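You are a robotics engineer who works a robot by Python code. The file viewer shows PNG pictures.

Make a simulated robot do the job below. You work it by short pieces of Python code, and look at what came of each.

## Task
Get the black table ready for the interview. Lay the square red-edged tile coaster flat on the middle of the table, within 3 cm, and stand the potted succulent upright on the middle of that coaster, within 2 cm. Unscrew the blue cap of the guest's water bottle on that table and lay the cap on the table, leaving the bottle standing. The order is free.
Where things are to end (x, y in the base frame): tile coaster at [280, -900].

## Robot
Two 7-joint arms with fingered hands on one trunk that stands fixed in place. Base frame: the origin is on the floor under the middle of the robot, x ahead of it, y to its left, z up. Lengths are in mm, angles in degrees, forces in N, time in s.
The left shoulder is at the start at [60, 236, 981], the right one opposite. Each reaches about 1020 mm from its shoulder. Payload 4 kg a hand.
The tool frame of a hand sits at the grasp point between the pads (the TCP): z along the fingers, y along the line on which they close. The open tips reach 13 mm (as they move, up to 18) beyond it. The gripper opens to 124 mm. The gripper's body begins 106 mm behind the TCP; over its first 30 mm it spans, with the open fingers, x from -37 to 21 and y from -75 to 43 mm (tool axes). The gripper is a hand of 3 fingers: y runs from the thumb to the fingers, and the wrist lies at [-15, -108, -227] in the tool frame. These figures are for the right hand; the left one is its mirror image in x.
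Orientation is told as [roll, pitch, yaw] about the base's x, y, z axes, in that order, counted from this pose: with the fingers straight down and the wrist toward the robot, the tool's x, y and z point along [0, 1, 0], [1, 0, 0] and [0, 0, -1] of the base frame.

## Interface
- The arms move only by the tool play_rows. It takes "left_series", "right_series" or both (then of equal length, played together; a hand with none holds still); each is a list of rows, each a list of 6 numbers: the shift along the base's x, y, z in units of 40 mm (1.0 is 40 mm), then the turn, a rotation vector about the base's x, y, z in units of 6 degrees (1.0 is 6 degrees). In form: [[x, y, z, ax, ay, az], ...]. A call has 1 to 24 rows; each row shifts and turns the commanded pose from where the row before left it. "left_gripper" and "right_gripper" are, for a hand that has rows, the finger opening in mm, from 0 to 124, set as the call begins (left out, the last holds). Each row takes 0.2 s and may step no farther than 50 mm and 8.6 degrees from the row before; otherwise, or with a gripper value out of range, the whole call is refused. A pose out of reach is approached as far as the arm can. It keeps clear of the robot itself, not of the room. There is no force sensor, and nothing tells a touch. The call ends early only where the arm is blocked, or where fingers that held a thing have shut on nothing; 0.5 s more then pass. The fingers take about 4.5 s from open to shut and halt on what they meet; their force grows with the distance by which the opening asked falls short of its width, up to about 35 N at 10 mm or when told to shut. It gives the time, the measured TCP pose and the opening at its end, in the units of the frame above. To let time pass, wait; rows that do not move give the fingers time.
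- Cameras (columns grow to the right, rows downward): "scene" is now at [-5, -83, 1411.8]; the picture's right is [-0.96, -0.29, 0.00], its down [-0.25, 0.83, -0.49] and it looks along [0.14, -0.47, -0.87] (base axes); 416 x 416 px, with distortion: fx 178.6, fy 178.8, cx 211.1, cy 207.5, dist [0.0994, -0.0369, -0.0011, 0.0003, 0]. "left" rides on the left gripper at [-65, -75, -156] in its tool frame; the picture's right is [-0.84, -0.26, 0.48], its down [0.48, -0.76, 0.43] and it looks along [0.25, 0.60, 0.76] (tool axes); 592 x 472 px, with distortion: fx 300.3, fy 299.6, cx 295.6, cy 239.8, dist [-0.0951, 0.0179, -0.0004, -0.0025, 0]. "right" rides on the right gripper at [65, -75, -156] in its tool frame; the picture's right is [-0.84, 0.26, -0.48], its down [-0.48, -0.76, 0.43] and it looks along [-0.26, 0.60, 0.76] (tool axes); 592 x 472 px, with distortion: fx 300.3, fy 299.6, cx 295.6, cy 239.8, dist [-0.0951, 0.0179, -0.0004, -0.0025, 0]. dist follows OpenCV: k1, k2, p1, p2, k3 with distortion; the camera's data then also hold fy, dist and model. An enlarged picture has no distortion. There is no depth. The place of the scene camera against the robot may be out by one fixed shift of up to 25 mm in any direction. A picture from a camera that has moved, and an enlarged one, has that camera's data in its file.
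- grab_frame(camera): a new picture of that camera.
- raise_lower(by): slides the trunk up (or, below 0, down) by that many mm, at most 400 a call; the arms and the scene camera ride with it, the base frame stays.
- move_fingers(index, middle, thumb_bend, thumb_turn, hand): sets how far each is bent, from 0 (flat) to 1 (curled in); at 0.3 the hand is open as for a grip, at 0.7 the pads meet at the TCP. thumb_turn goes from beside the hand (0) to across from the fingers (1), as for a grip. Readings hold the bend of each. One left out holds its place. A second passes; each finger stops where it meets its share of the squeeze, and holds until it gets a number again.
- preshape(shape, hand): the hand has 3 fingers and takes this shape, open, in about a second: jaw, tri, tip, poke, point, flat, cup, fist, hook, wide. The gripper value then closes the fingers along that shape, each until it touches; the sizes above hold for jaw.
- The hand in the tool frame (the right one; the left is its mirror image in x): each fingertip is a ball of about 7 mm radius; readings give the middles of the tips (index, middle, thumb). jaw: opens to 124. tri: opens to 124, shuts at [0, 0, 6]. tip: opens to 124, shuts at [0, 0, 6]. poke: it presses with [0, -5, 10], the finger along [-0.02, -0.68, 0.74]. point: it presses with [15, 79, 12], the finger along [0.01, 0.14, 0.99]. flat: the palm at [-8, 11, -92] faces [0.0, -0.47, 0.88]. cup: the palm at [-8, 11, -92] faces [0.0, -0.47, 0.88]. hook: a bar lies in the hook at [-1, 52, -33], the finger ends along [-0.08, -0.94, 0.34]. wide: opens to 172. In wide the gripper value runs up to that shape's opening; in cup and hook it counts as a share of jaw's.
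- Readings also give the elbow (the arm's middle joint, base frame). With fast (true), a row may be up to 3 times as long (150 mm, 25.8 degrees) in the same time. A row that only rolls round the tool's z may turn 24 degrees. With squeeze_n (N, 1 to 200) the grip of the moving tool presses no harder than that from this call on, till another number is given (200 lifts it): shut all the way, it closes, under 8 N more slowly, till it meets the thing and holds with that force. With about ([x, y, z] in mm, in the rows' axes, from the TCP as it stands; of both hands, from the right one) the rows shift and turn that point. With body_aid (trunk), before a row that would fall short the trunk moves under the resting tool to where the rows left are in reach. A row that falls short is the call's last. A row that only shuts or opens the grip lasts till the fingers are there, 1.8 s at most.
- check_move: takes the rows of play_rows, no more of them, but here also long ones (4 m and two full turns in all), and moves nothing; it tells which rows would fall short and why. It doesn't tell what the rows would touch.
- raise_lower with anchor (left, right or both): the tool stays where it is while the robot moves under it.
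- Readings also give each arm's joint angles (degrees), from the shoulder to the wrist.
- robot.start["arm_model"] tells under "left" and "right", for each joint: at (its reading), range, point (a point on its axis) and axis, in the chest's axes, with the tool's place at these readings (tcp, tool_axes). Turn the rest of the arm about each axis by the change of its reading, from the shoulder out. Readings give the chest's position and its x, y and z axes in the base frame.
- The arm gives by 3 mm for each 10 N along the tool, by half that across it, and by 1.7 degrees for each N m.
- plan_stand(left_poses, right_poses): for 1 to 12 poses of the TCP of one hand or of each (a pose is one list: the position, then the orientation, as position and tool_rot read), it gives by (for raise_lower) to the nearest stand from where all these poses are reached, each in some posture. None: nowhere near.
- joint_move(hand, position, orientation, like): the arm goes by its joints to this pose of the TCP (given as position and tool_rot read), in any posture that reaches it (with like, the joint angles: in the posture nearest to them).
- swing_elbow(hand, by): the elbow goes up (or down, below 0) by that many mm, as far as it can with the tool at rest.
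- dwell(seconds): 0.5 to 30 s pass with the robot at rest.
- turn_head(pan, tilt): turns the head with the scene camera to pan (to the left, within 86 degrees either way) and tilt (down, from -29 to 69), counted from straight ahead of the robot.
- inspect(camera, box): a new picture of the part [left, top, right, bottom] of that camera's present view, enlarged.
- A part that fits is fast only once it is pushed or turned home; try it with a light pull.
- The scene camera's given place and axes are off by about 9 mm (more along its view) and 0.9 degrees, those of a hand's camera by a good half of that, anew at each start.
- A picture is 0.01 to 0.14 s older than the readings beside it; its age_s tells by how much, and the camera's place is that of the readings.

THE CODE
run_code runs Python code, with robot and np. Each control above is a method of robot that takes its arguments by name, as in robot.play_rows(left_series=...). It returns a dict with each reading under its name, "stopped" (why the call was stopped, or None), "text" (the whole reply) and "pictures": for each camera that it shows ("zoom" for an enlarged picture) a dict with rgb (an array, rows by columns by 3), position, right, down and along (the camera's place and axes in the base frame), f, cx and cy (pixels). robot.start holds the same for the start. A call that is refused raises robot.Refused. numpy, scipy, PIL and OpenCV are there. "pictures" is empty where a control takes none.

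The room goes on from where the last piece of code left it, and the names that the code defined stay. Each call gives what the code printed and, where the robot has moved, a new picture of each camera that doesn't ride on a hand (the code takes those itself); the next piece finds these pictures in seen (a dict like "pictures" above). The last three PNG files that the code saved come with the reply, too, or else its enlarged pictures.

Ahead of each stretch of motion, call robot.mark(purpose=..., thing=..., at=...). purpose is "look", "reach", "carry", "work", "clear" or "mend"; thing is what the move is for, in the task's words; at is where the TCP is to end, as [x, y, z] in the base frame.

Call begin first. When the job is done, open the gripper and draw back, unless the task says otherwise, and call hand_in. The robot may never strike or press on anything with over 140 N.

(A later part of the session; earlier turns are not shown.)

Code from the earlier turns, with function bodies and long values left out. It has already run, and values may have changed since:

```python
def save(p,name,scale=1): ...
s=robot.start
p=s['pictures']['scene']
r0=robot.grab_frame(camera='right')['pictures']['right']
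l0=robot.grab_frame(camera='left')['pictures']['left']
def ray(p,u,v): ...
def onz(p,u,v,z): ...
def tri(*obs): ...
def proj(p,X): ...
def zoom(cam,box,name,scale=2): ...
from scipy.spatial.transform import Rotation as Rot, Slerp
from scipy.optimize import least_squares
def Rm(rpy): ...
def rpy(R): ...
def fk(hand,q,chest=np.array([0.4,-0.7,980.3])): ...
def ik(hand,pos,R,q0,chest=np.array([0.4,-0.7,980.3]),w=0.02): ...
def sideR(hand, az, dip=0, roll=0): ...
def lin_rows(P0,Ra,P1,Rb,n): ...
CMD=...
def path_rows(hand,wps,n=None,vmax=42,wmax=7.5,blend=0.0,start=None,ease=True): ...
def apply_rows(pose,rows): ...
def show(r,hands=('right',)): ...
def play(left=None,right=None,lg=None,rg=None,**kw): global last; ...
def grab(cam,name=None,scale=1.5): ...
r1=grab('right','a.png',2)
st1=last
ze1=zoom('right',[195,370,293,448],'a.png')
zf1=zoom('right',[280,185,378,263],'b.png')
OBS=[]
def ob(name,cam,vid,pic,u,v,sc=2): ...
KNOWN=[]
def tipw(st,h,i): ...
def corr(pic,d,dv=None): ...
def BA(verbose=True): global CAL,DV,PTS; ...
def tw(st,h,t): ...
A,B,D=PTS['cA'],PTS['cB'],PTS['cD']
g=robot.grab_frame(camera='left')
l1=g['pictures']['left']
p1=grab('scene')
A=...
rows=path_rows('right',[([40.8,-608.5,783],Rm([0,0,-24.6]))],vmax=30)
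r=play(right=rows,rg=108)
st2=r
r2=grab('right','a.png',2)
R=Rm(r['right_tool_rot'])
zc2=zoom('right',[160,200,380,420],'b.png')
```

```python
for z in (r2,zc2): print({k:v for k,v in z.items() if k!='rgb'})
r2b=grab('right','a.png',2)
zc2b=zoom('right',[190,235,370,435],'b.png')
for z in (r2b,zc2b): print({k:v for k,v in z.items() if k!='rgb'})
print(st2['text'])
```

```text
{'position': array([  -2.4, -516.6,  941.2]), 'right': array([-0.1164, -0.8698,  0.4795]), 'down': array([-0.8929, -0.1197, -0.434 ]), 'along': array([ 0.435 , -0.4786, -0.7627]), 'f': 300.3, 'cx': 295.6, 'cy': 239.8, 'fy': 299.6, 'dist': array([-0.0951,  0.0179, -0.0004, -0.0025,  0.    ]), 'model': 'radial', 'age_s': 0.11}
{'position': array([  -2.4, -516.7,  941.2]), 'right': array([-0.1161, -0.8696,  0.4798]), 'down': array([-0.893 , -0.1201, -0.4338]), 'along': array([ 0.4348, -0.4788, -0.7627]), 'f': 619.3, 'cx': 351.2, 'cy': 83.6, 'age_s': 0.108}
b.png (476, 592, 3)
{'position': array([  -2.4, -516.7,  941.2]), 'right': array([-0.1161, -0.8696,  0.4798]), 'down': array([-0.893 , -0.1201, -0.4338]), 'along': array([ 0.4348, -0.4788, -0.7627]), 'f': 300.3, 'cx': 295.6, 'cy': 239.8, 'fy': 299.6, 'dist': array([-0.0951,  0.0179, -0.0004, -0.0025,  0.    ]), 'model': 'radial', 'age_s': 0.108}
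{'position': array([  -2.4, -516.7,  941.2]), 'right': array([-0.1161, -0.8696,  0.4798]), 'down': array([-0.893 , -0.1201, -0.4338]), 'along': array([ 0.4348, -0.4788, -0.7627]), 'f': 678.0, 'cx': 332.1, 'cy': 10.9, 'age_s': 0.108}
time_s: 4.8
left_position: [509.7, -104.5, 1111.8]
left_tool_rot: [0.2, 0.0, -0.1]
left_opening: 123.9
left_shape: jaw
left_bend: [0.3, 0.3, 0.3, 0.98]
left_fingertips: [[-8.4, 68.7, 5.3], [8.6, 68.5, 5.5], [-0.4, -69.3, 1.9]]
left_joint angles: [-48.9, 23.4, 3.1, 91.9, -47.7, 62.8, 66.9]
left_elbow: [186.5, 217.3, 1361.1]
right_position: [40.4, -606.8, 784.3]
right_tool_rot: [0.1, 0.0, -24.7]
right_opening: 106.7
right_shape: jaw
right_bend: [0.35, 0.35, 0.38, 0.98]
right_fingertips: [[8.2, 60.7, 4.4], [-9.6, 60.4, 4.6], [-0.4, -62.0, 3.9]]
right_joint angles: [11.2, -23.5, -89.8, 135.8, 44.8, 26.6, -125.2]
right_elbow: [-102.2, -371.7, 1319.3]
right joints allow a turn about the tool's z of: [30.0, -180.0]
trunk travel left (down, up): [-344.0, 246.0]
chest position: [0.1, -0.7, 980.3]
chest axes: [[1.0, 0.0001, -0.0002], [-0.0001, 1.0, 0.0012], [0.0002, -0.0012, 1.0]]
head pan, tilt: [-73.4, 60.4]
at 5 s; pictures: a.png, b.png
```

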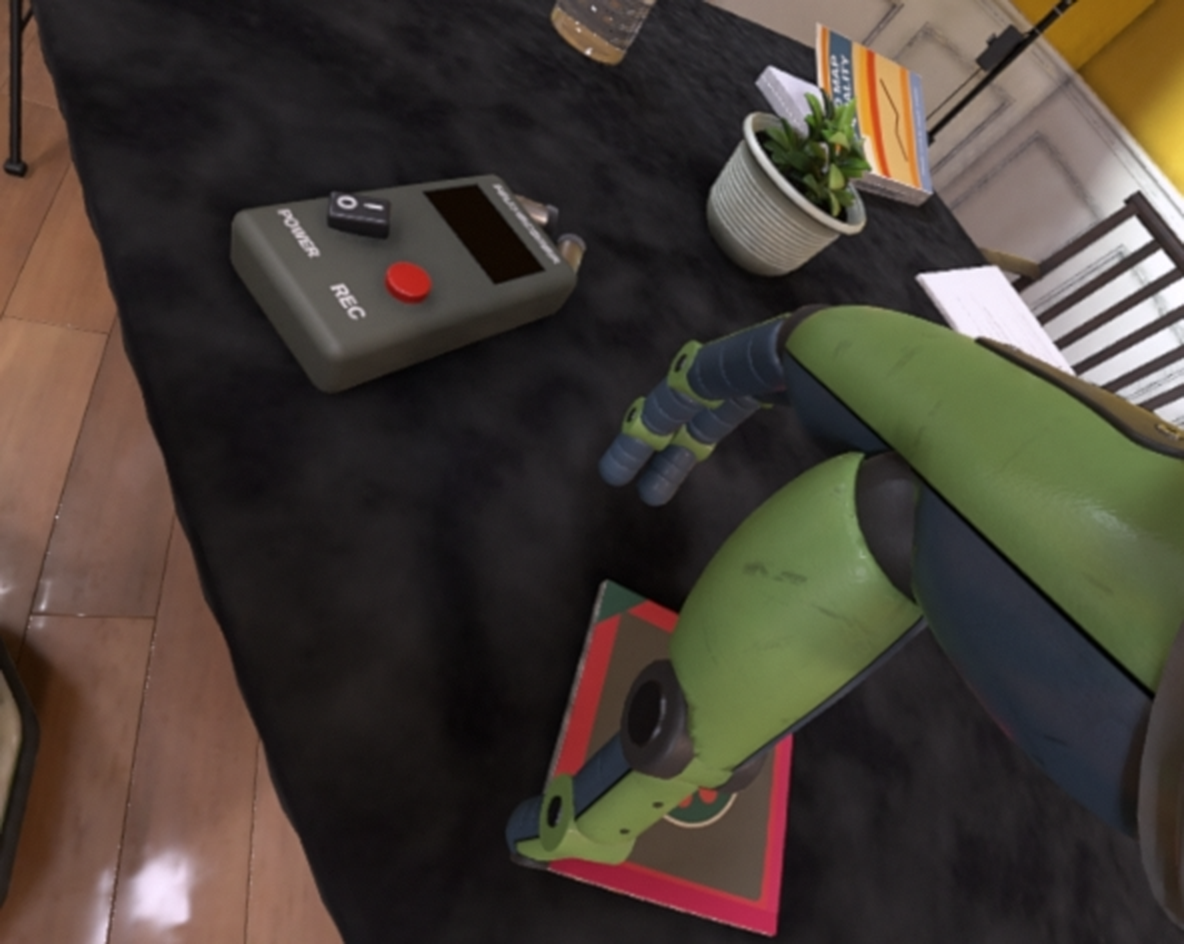

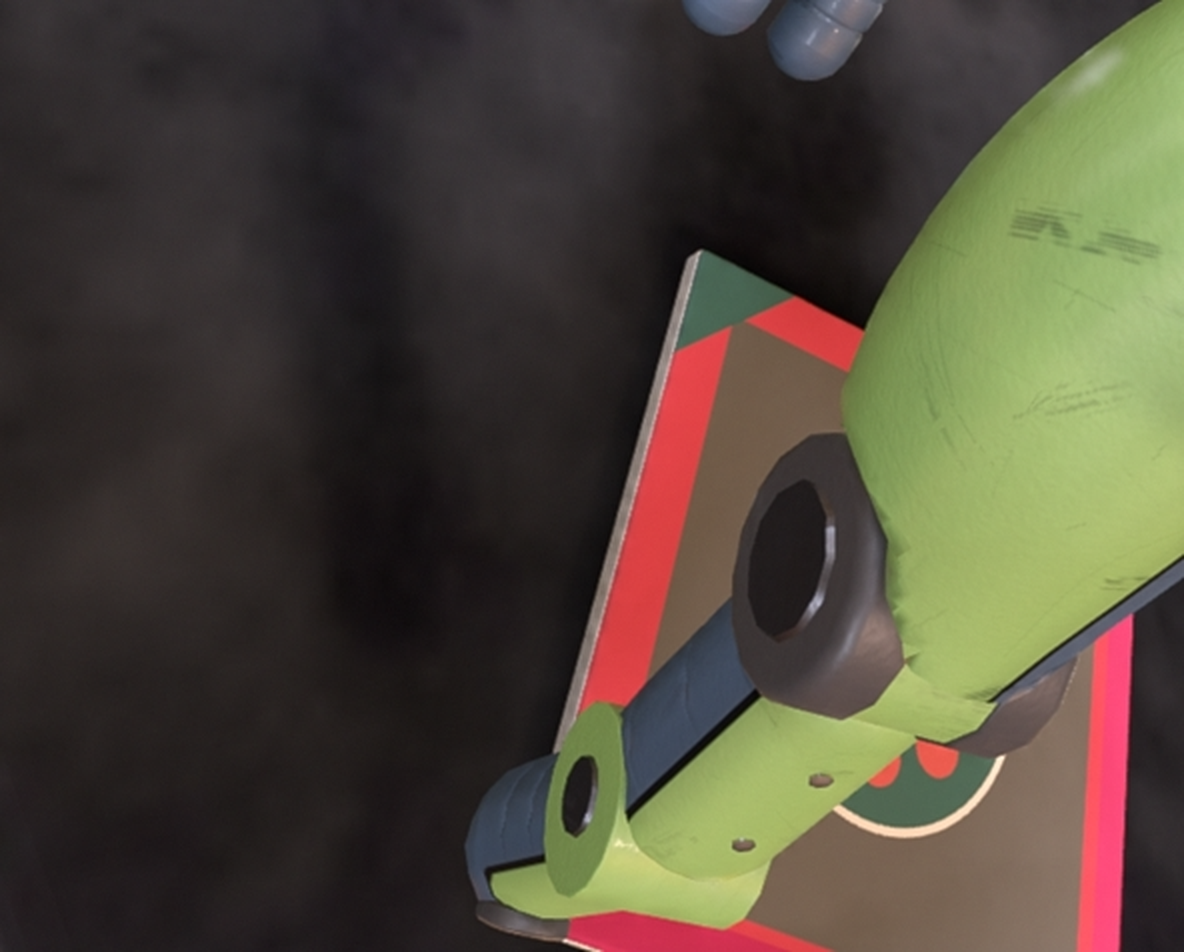

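```python
zrec2=zoom('right',[110,80,300,200],'a.png')
zc2c=zoom('right',[265,370,410,471],'b.png')
zc2d=zoom('right',[255,280,353,358],'c.png')
```

```text
a.png (476, 592, 3)
b.png (476, 592, 3)
c.png (476, 592, 3)
at 5 s; pictures: a.png, b.png, c.png
```

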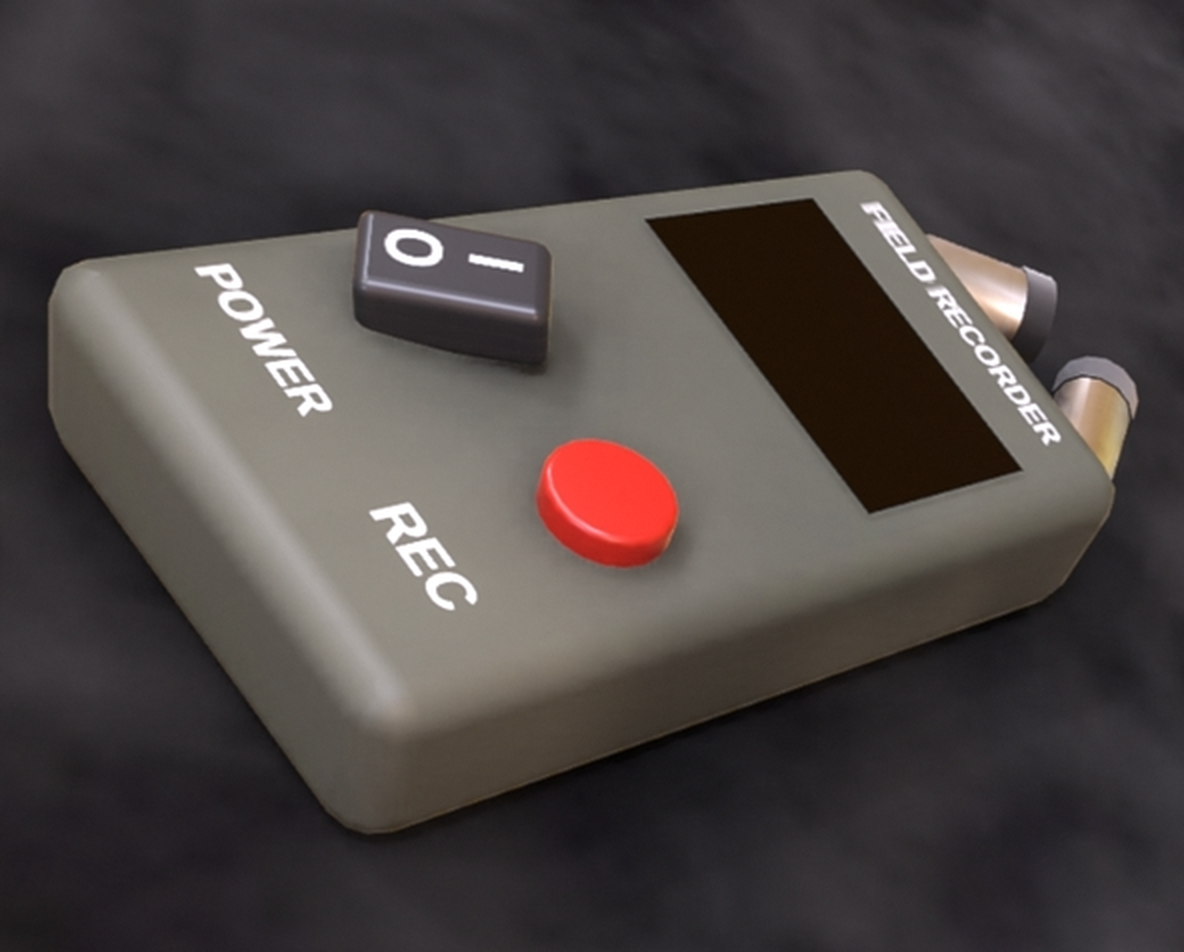

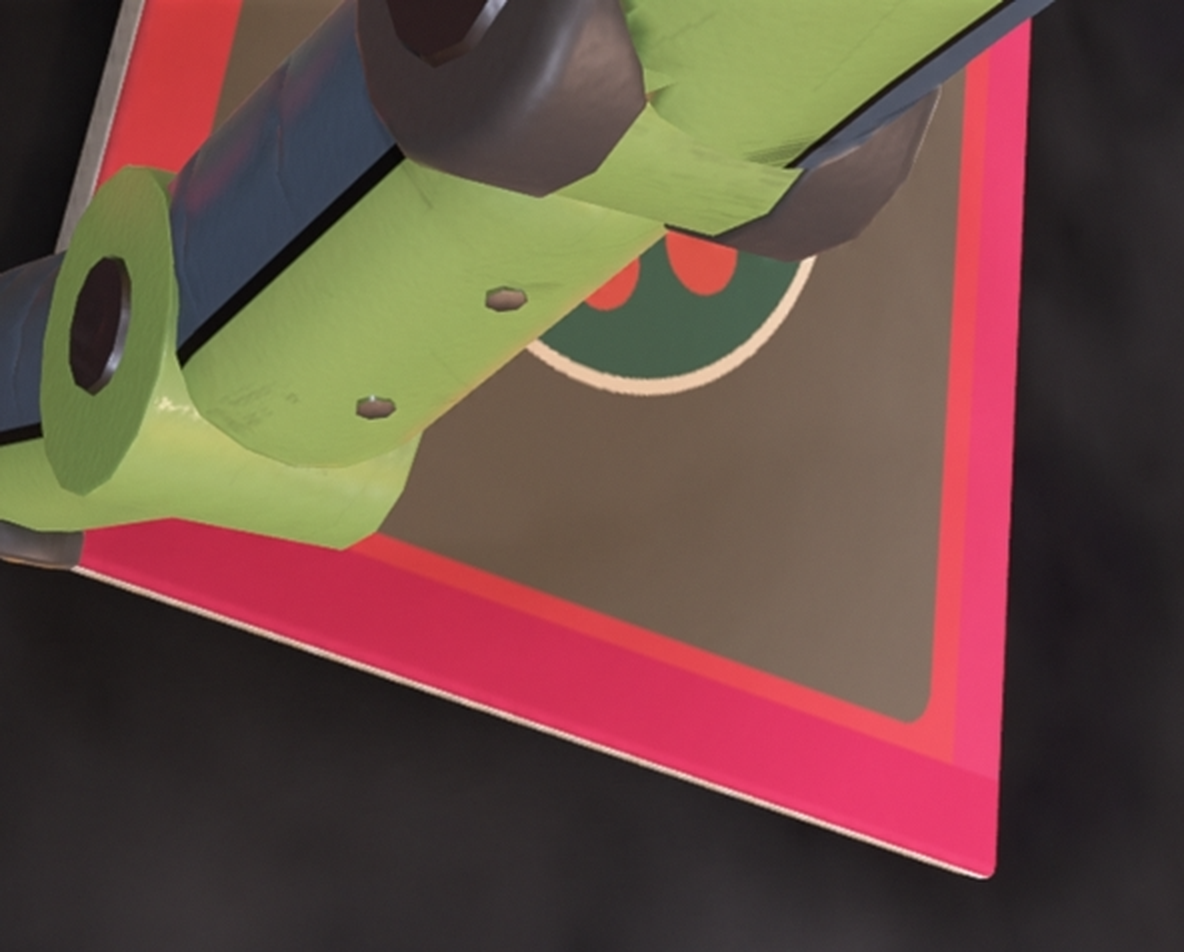

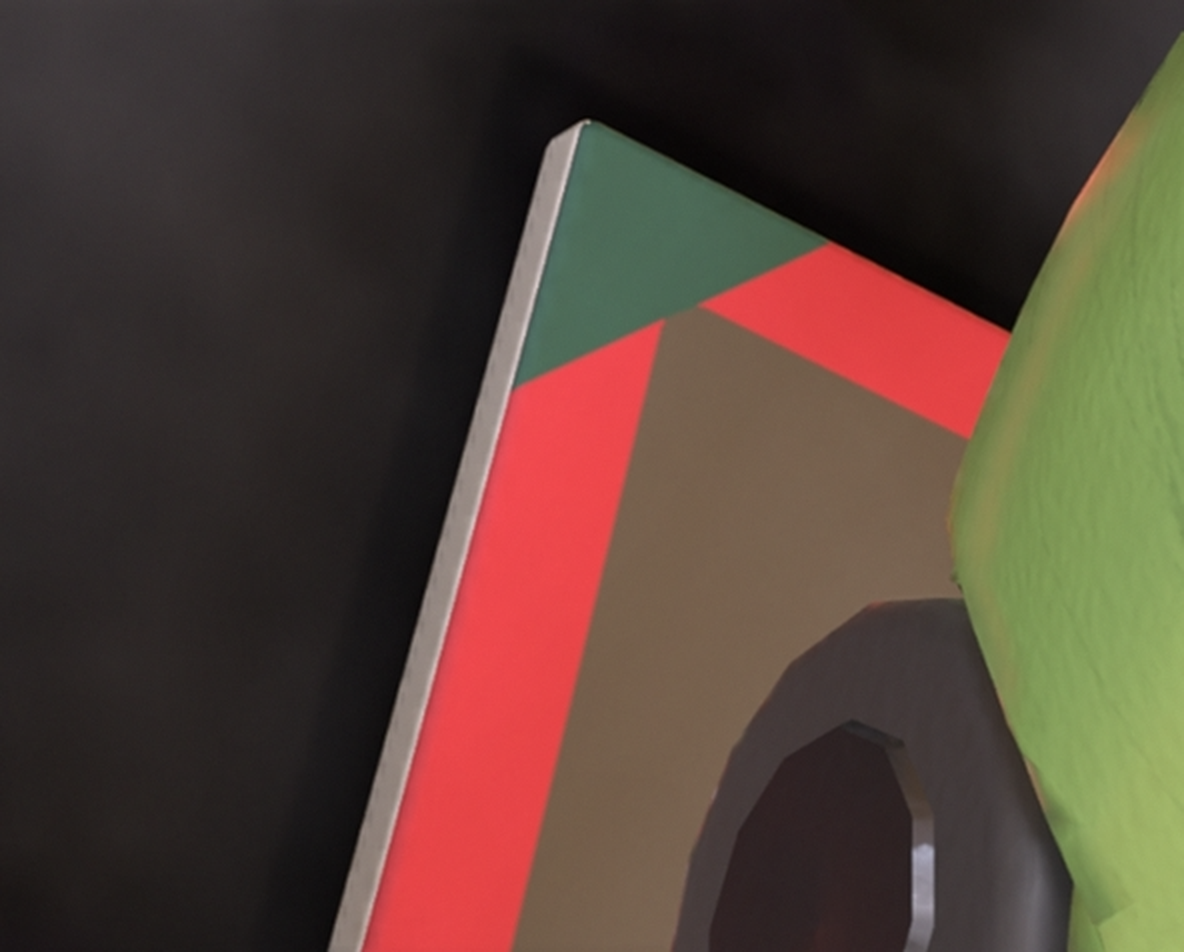

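```python
zp2=zoom('right',[340,40,445,145],'a.png')
zb2=zoom('right',[255,0,353,78],'b.png')
```

```text
a.png (476, 592, 3)
b.png (476, 592, 3)
at 5 s; pictures: a.png, b.png
```

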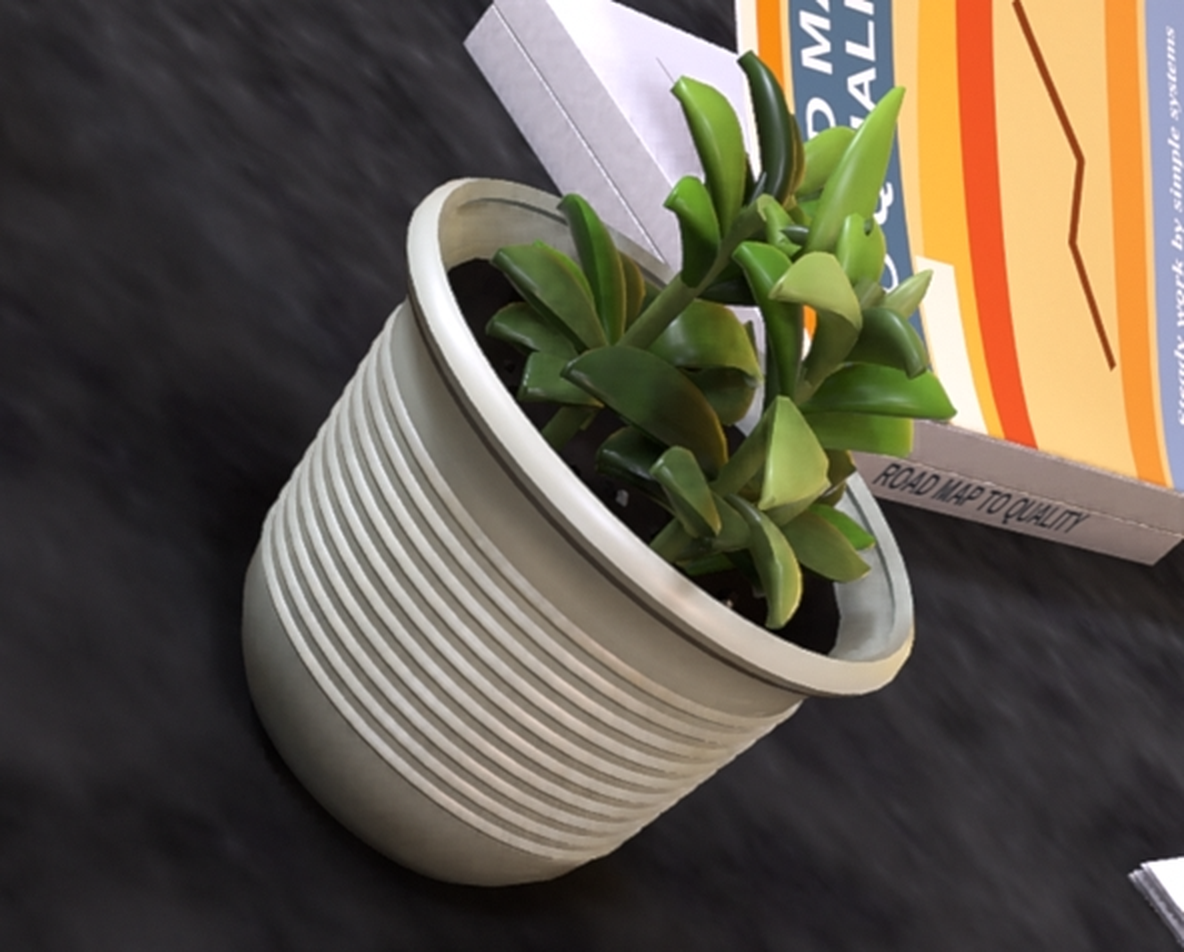

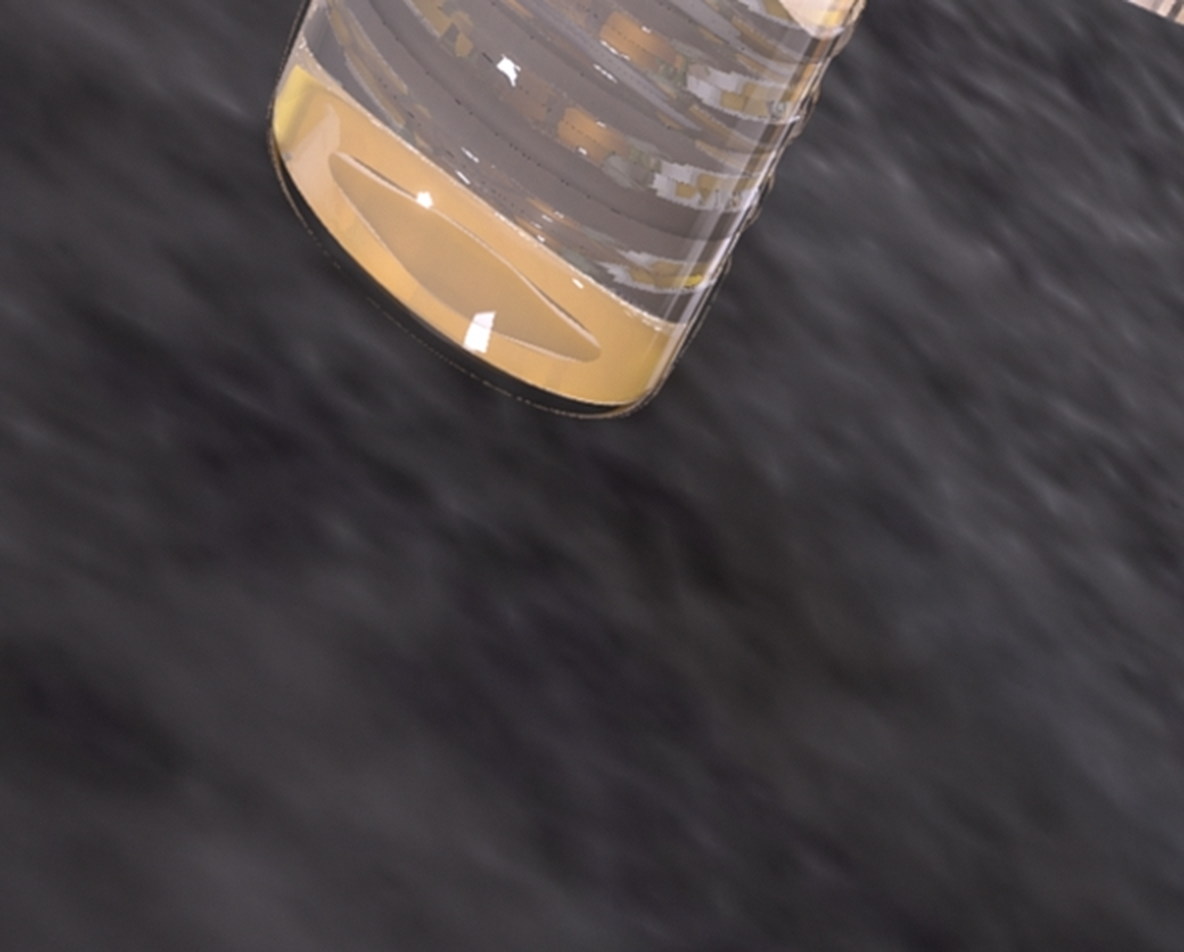

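```python
import inspect as _i
for n,a in [('r1',(644,219)),('r2',(812,198)),('r3',(1023,469)),('r4',(869,514)),('rO',(414,247))]: ob(n,'right',2,zrec2,*a)
for n,a in [('leaf1',(760,508)),('leaf2',(769,295)),('leaf3',(902,88)),('leaf4',(747,52))]: ob(n,'right',2,zp2,*a)
VS=np.array([1,1,1,.12,.12,.12])
def BA(verbose=True):
    global CAL,PTS,DV
    names=sorted({o[0] for o in OBS});cams=['right','scene','left'];vids=sorted({o[2] for o in OBS})
    def loc(pic,u,v):
        B=np.stack([pic['right'],pic['down'],pic['along']],1);o,d=ray(pic,u,v);return o,B,np.linalg.solve(B,d)
    L=[loc(*o[3:]) for o in OBS];LK=[loc(*k[2:5]) for k in KNOWN]
    X0=[tri(*[o[3:] for o in OBS if o[0]==n])[0] for n in names]
    O=np.array([l[0] for l in L]);Bs=np.array([l[1] for l in L]);D=np.array([l[2] for l in L])
    ci=np.array([cams.index(o[1]) for o in OBS]);vi=np.array([vids.index(o[2]) for o in OBS]);ni=np.array([names.index(o[0]) for o in OBS])
    sg=np.array([[3,3,4,.35,.35,.35],[12,12,14,.6,.6,.6],[3,3,4,.35,.35,.35]])
    def un(x): return x[:18].reshape(3,6),x[18:18+6*len(vids)].reshape(-1,6),x[18+6*len(vids):].reshape(-1,3)
    def f(x):
        C,V,X=un(x)
        o=O+np.einsum('nij,nj->ni',Bs,C[ci,:3])+V[vi,:3]
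        d=Rot.from_rotvec(np.radians(V[vi,3:])).apply(np.einsum('nij,nj->ni',Bs,Rot.from_rotvec(np.radians(C[ci,3:])).apply(D)))
        e=X[ni]-o;e/=np.linalg.norm(e,axis=1)[:,None]
        res=[((e-d)/0.0007).ravel(),(C/sg).ravel(),(V/VS).ravel()]
        for k,(o,B,d) in zip(KNOWN,LK):
            c=C[cams.index(k[0])];oo=o+B@c[:3];dd=B@Rot.from_rotvec(np.radians(c[3:])).apply(d);e=k[5]-oo
            res.append((e-dd*(e@dd))/k[6])
        return np.concatenate(res)
    r=least_squares(f,np.r_[np.zeros(18+6*len(vids)),np.ravel(X0)],loss='soft_l1',f_scale=2)
    C,V,X=un(r.x);sd=np.sqrt(np.diag(np.linalg.inv(r.jac.T@r.jac)));sC,_,sX=un(sd)
    CAL=dict(zip(cams,C));PTS=dict(zip(names,X));DV=dict(zip(vids,V))
    e=np.linalg.norm(r.fun[:3*len(OBS)].reshape(-1,3),axis=1)
    print('cost',r.cost);print(C.round(2));print(sC.round(2));print({k:v.round(1) for k,v in DV.items()})
    for i,n in enumerate(names):
        if verbose is True or n in verbose: print(n,X[i].round(1),sX[i].round(1),e[ni==i].round(1))
BT={'right':np.array([[-0.838,0.2557,-0.482],[-0.4822,-0.7608,0.4344],[-0.2556,0.5965,0.7609]]).T,
    'left':np.array([[-0.838,-0.2557,0.482],[0.4822,-0.7608,0.4344],[0.2556,0.5965,0.7609]]).T}
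CT={'right':np.array([65,-75,-156.]),'left':np.array([-65,-75,-156.])}
def camtool(pic,h):
    B=np.stack([pic['right'],pic['down'],pic['along']],1);R=Rot.from_matrix(B@np.linalg.inv(BT[h])).as_matrix();return pic['position']-R@CT[h],R
P_,R_=camtool(zf1,'right')
KNOWN[:]=[('right',1,zf1,352/2,553/2,P_+R_@[8.4,64.7,5.2],0.7),('right',1,zf1,578/2,672/2,P_+R_@[-8.7,65,5.2],0.7)]
BA()
q=corr(zc2d,CAL['right'],DV[2]);q2=corr(zc2c,CAL['right'],DV[2])
ZC=np.mean([PTS['d%d'%i][2] for i in range(1,9)]);print('ZC',ZC)
A=onz(q,588/2,118/2,ZC-0.5);C=onz(q2,995/2,877/2,ZC-0.5);E1=onz(q,365/2,950/2,ZC-.5);E2=onz(q2,80/2,564/2,ZC-.5);E3=onz(q2,1031/2,20/2,ZC-.5)
print(A,C,(A+C)/2,np.linalg.norm(A-C)/2**.5,[np.degrees(np.arctan2(*(a-b)[1::-1])) for a,b in((A,E1),(E2,C),(E3,C))])
n=np.cross([0,0,1],(A-E1)/np.linalg.norm(A-E1))
for u,v in((329,950),(546,146)):
    o,d=ray(q,u/2,v/2);print(o+d*((A-o)@n)/(d@n))
```

```text
cost 11.118427610501907
[[-4.43 -2.22 -3.84 -0.2  -0.13  0.01]
 [-7.59  1.81  9.12 -0.27 -0.42 -1.23]
 [ 0.   -0.    0.   -0.   -0.   -0.  ]]
[[1.04 1.14 3.78 0.26 0.23 0.28]
 [5.32 4.31 5.62 0.32 0.35 0.34]
 [3.   3.   4.   0.35 0.35 0.35]]
{0: array([-1. , -0.1, -0.1,  0. ,  0.1,  0.1]), 1: array([ 0.9, -0. ,  0.5, -0. , -0. , -0.1]), 2: array([ 0. ,  0.1, -0.3, -0. ,  0. , -0. ]), 100: array([ 0.1,  0. , -0. ,  0. ,  0. ,  0. ])}
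cA [ 105.1 -585.3  754.9] [2.  2.2 3.4] [0.2 0.1]
cB [  64.7 -674.1  754.8] [2.  2.3 3.2] [0.2 0.1]
cD [  16.6 -545.   754.2] [2.  2.3 3.9] [0.7 0.3]
cap [ 499.7 -679.1  963.6] [3.3 2.8 3.7] [0.1 0.2]
cg1 [  87.5 -577.5  756.9] [2.  2.2 3.5] [0.7 0.3]
cg2 [  97.7 -602.9  753.8] [2.  2.2 3.4] [0.5 0.3]
d1 [  54.5 -604.1  755.8] [1.9 2.3 3.3] [0.1 0.1]
d2 [  54.2 -615.4  755.5] [1.9 2.3 3.3] [0.3 0.1]
d3 [  45.8 -623.2  755.6] [1.9 2.3 3.3] [0.1 0. ]
d4 [  34.6 -622.7  755.6] [1.9 2.3 3.3] [0.2 0.1]
d5 [  26.9 -614.5  755.4] [1.9 2.3 3.3] [0.1 0.1]
d6 [  27.4 -603.4  754.8] [1.9 2.3 3.3] [0.1 0. ]
d7 [  35.5 -595.6  755.8] [1.9 2.3 3.4] [0. 0.]
d8 [  46.9 -596.   755.4] [1.9 2.3 3.4] [0. 0.]
lab [ 470.8 -663.   828.1] [3.1 2.9 3.9] [0.2 0.3 0.3]
lab2 [ 467.2 -688.1  822. ] [3.2 2.9 4. ] [0.2 0.2]
leaf1 [ 260.8 -754.5  832.6] [2.4 2.4 3.2] [0.1 0.3 0.9 0.1]
leaf2 [ 281.3 -748.8  846.6] [2.4 2.4 3.3] [0.2 0.2 0.2 0.2]
leaf3 [ 319.  -773.7  862.1] [2.6 2.5 3.4] [0.5 0.8 0.3 0.3]
leaf4 [ 340.4 -765.8  850.2] [2.7 2.6 3.4] [0.2 0.1 0.5 0.1]
leaf5 [ 348.3 -798.4  847. ] [2.9 2.8 3.7] [0.1 0.2]
pene [ 484.1 -371.5  752.3] [3.4 3.1 4.7] [0.4 0.4]
pent [ 392.  -480.6  753.1] [2.7 2.7 4. ] [1.  0.6 0.6]
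r1 [ 216.8 -550.9  776.7] [2.1 2.2 3.3] [0.8 0.1 0.6 0.5]
r2 [ 233.9 -575.1  776.7] [2.2 2.2 3.4] [0.4 0.3 0.2 0.4]
r3 [ 191.7 -605.1  777.1] [2.1 2.2 3.2] [0.6 0.3 0.5 0.6]
r4 [ 174.4 -580.9  776.9] [2.1 2.2 3.2] [0.3 0.2 0.3]
rO [ 188.3 -522.2  784. ] [2.1 2.2 3.3] [0.1 0.4 0.4 0.3]
ZC 755.4756253339517
[  61.94027391 -629.57985015  754.97562533] [ -66.85697904 -679.41813438  754.97562533] [  -2.45835257 -654.49899227  754.97562533] 97.65394754587308 [np.float64(-24.035343714073715), np.float64(66.05944526278059), np.float64(-23.8641372334815)]
[  14.06389594 -608.22851605  750.12771046]
[  61.72946631 -629.4858367   749.60919129]
at 5 s; pictures: none, as the robot has not moved
```

```python
P=CMD['right'][0]
Rg=Rm([0,0,-24.0])
rows=path_rows('right',[(P+[-41.3,-48,-4],Rg)],vmax=26)+path_rows('right',[(P+[-41.3,-48,-23.2],Rg)],vmax=9,start=(P+[-41.3,-48,-4],Rg))
print(len(rows),robot.check_move(right_series=rows)['text'])
robot.mark(purpose='reach',thing='tile coaster',at=[-2,-655,761])
r=play(right=rows);st3=r
r3=grab('right','a.png',2);print(camtool(r3,'right')[0])
zf3=zoom('right',[260,205,358,283],'b.png')
ze3=zoom('right',[190,340,340,460],'c.png')
```

```text
9 every row is in reach
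right fingertips at the last pose, as now bent (base frame): [[58.0, -673.0, 756.0], [51.0, -688.0, 756.0], [-57.0, -630.0, 757.0]]
t 7.4 stopped None chest [0.0, -0.5, 980.4]
right [0.3, -655.2, 762.6] [0.1, -0.2, -24.2] open 108.6 cmd [  -0.5 -656.5  759.8] [  0.   0. -24.]
  tips [[8.2, 60.7, 4.4], [-9.6, 60.4, 4.6], [1.3, -63.9, 4.1]] bend [0.35, 0.35, 0.35, 0.98] q [-4.1, -27.2, -106.7, 125.7, 37.7, 29.8, -122.3] elbow [-130.1, -404.8, 1291.8]
[  -0.845066   -653.15462179  762.0302862 ]
b.png (476, 592, 3)
c.png (476, 592, 3)
at 7 s; pictures: scene, a.png, b.png, c.png
```

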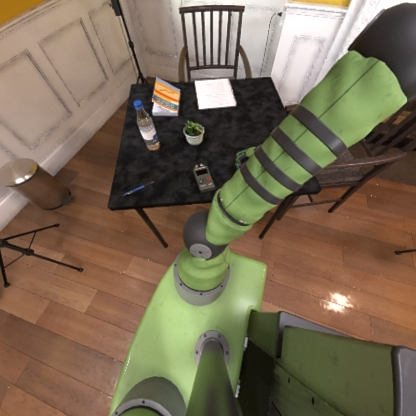

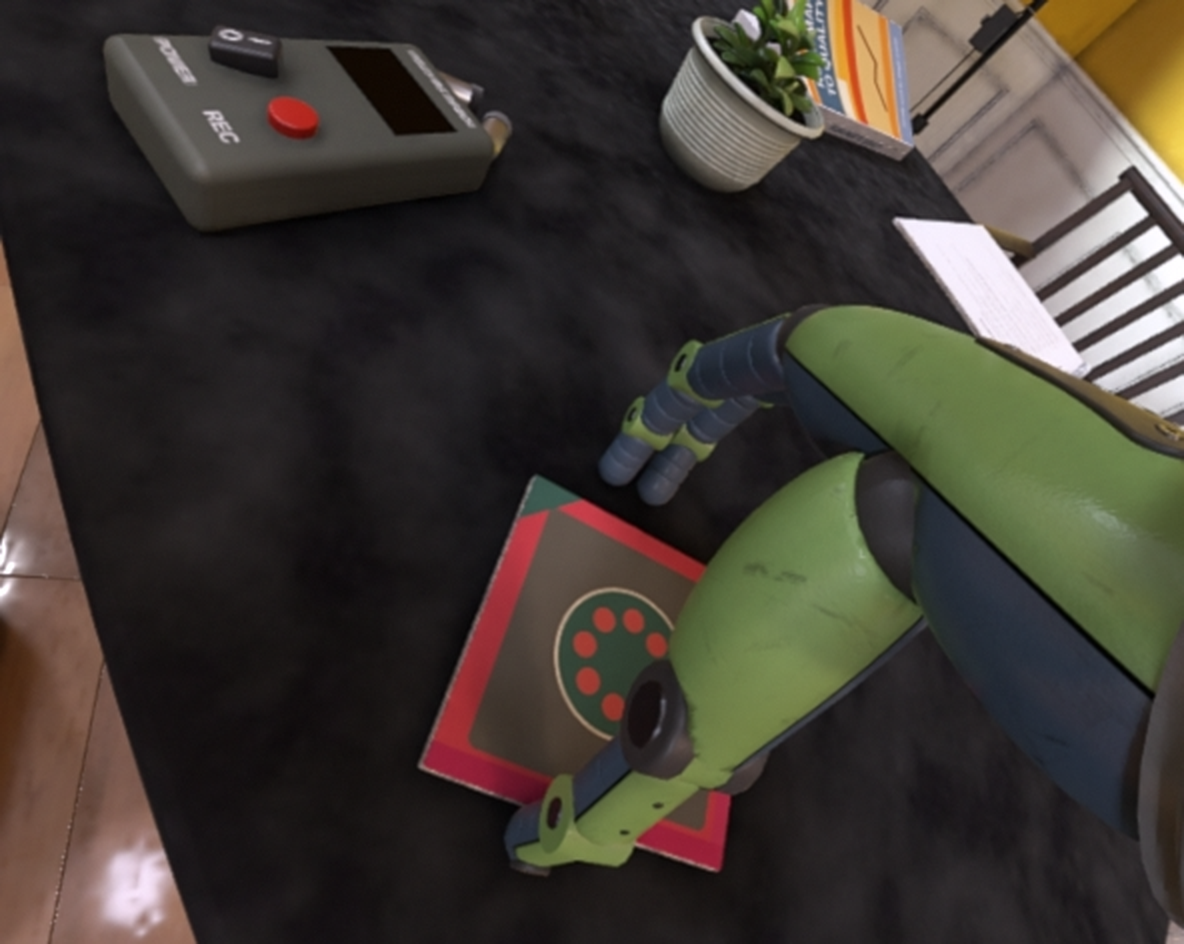

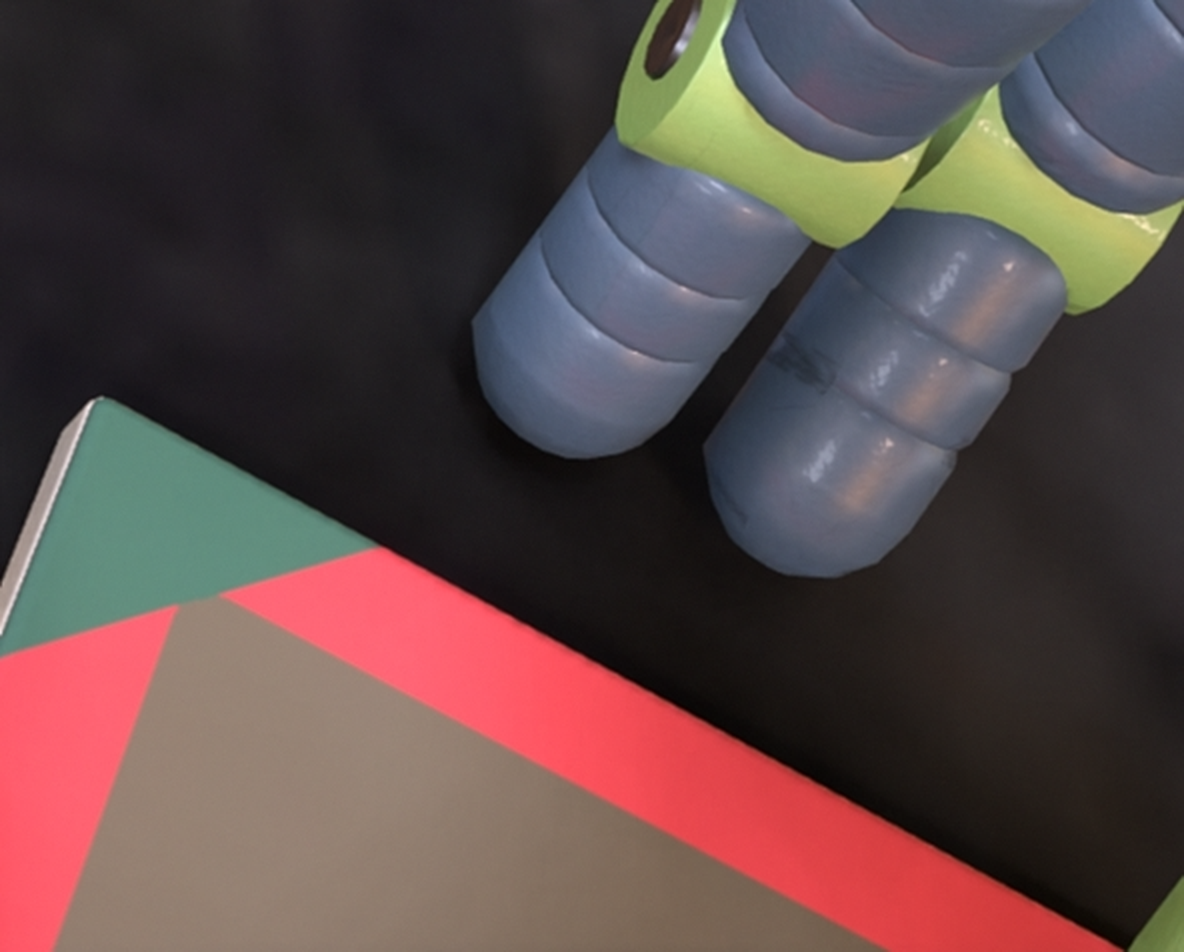

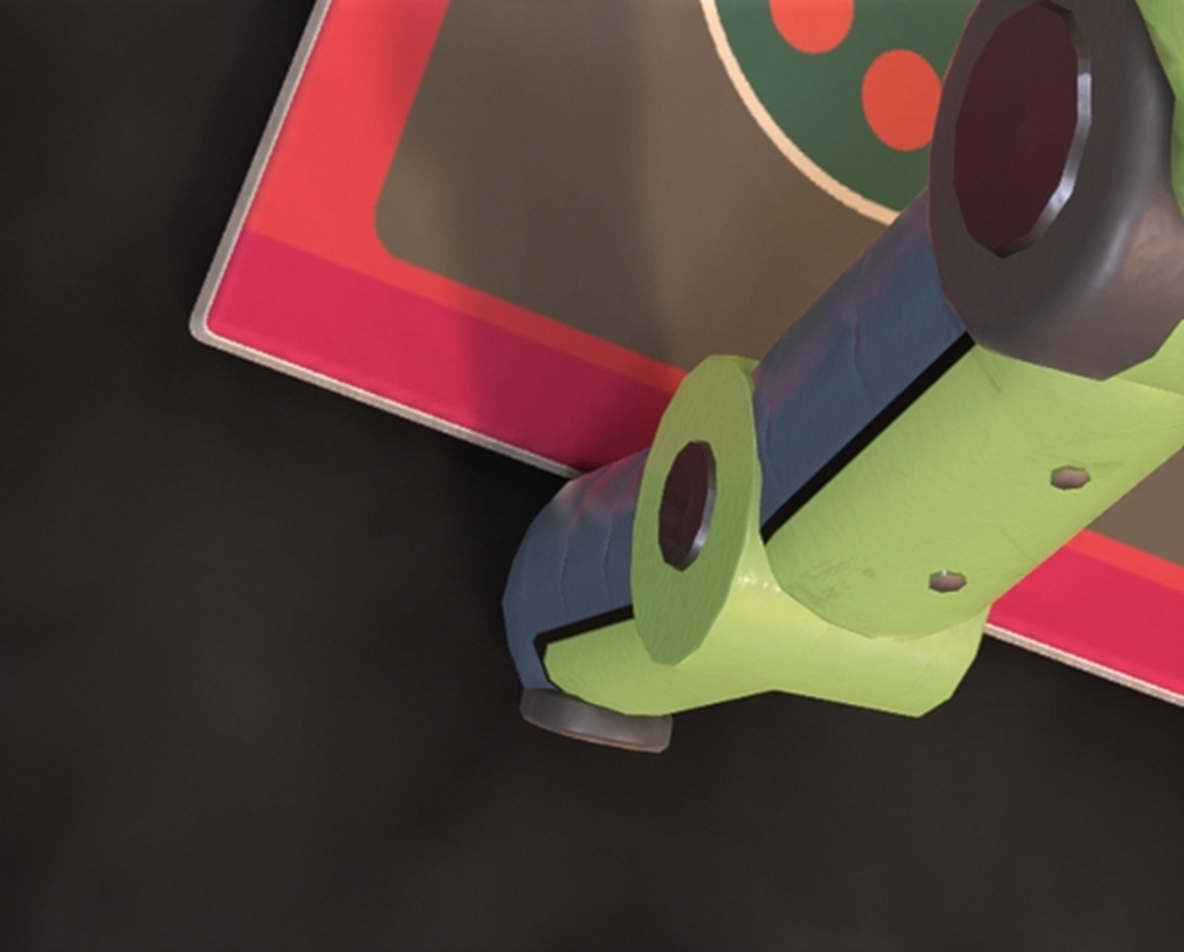

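```python
P_,R_=camtool(zf3,'right')
zg3=zoom('right',[310,380,408,458],'a.png')
obs=[(zf3,97,394),(ze3,205,332)]
for pic,u,v in obs+[(zf3,1125,950),(ze3,1183,700)]:
    X=onz(corr(pic,CAL['right']),u/2,v/2,755);print(X.round(1),(R_.T@(X-P_)).round(1))
for i in range(3):
    print(proj(corr(zf3 if i<2 else ze3,CAL['right']),P_+R_@st3['right_fingertips'][i])*2)
print(zf3['f'],ze3['f'])
```

```text
a.png (476, 592, 3)
[  51.4 -638.2  755. ] [35.  41.5  7.2]
[ -37.8 -599.7  755. ] [ 33.6 -55.6   6.9]
[  22.4 -706.1  755. ] [-38.8  42.9   7.2]
[ -71.6 -677.2  755. ] [-50.8 -54.8   6.8]
[[589.93554829 348.0612926 ]]
[[822.34870418 491.39964604]]
[[589.10421229 621.59787472]]
1803.4 1072.2
at 7 s; pictures: a.png
```

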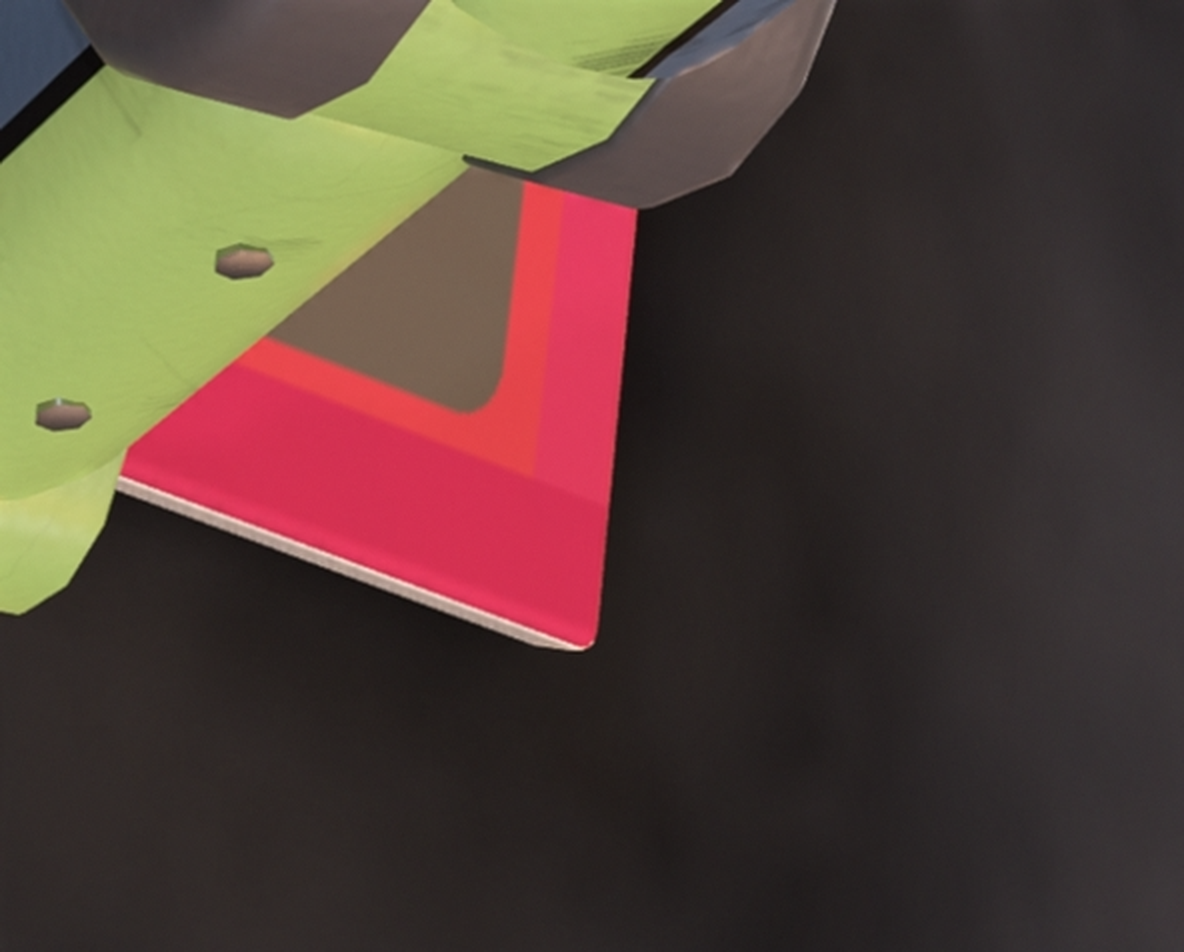

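```python
P=CMD['right'][0]
rows=path_rows('right',[(P+[-10.7,-11.1,-1.0],None)],vmax=11)
robot.mark(purpose='reach',thing='tile coaster',at=[-11,-666,761])
r=play(right=rows);st4=r
r4=grab('right','a.png',2);print(camtool(r4,'right')[0])
zf4=zoom('right',[245,195,355,283],'b.png')
ze4=zoom('right',[175,325,340,460],'c.png')
```

```text
t 8.7 stopped None chest [0.1, -0.4, 980.4]
right [-11.4, -665.6, 761.2] [0.1, -0.7, -24.0] open 105.7 cmd [ -11.2 -667.6  758.8] [  0.   0. -24.]
  tips [[8.2, 60.7, 4.4], [-7.3, 61.9, 5.3], [-0.1, -60.5, 3.9]] bend [0.35, 0.35, 0.37, 0.98] q [-5.9, -28.3, -109.0, 122.9, 35.8, 31.5, -121.3] elbow [-134.7, -409.8, 1282.2]
[  -9.36861015 -666.58379146  762.11430761]
b.png (476, 592, 3)
c.png (476, 592, 3)
at 9 s; pictures: scene, a.png, b.png, c.png
```

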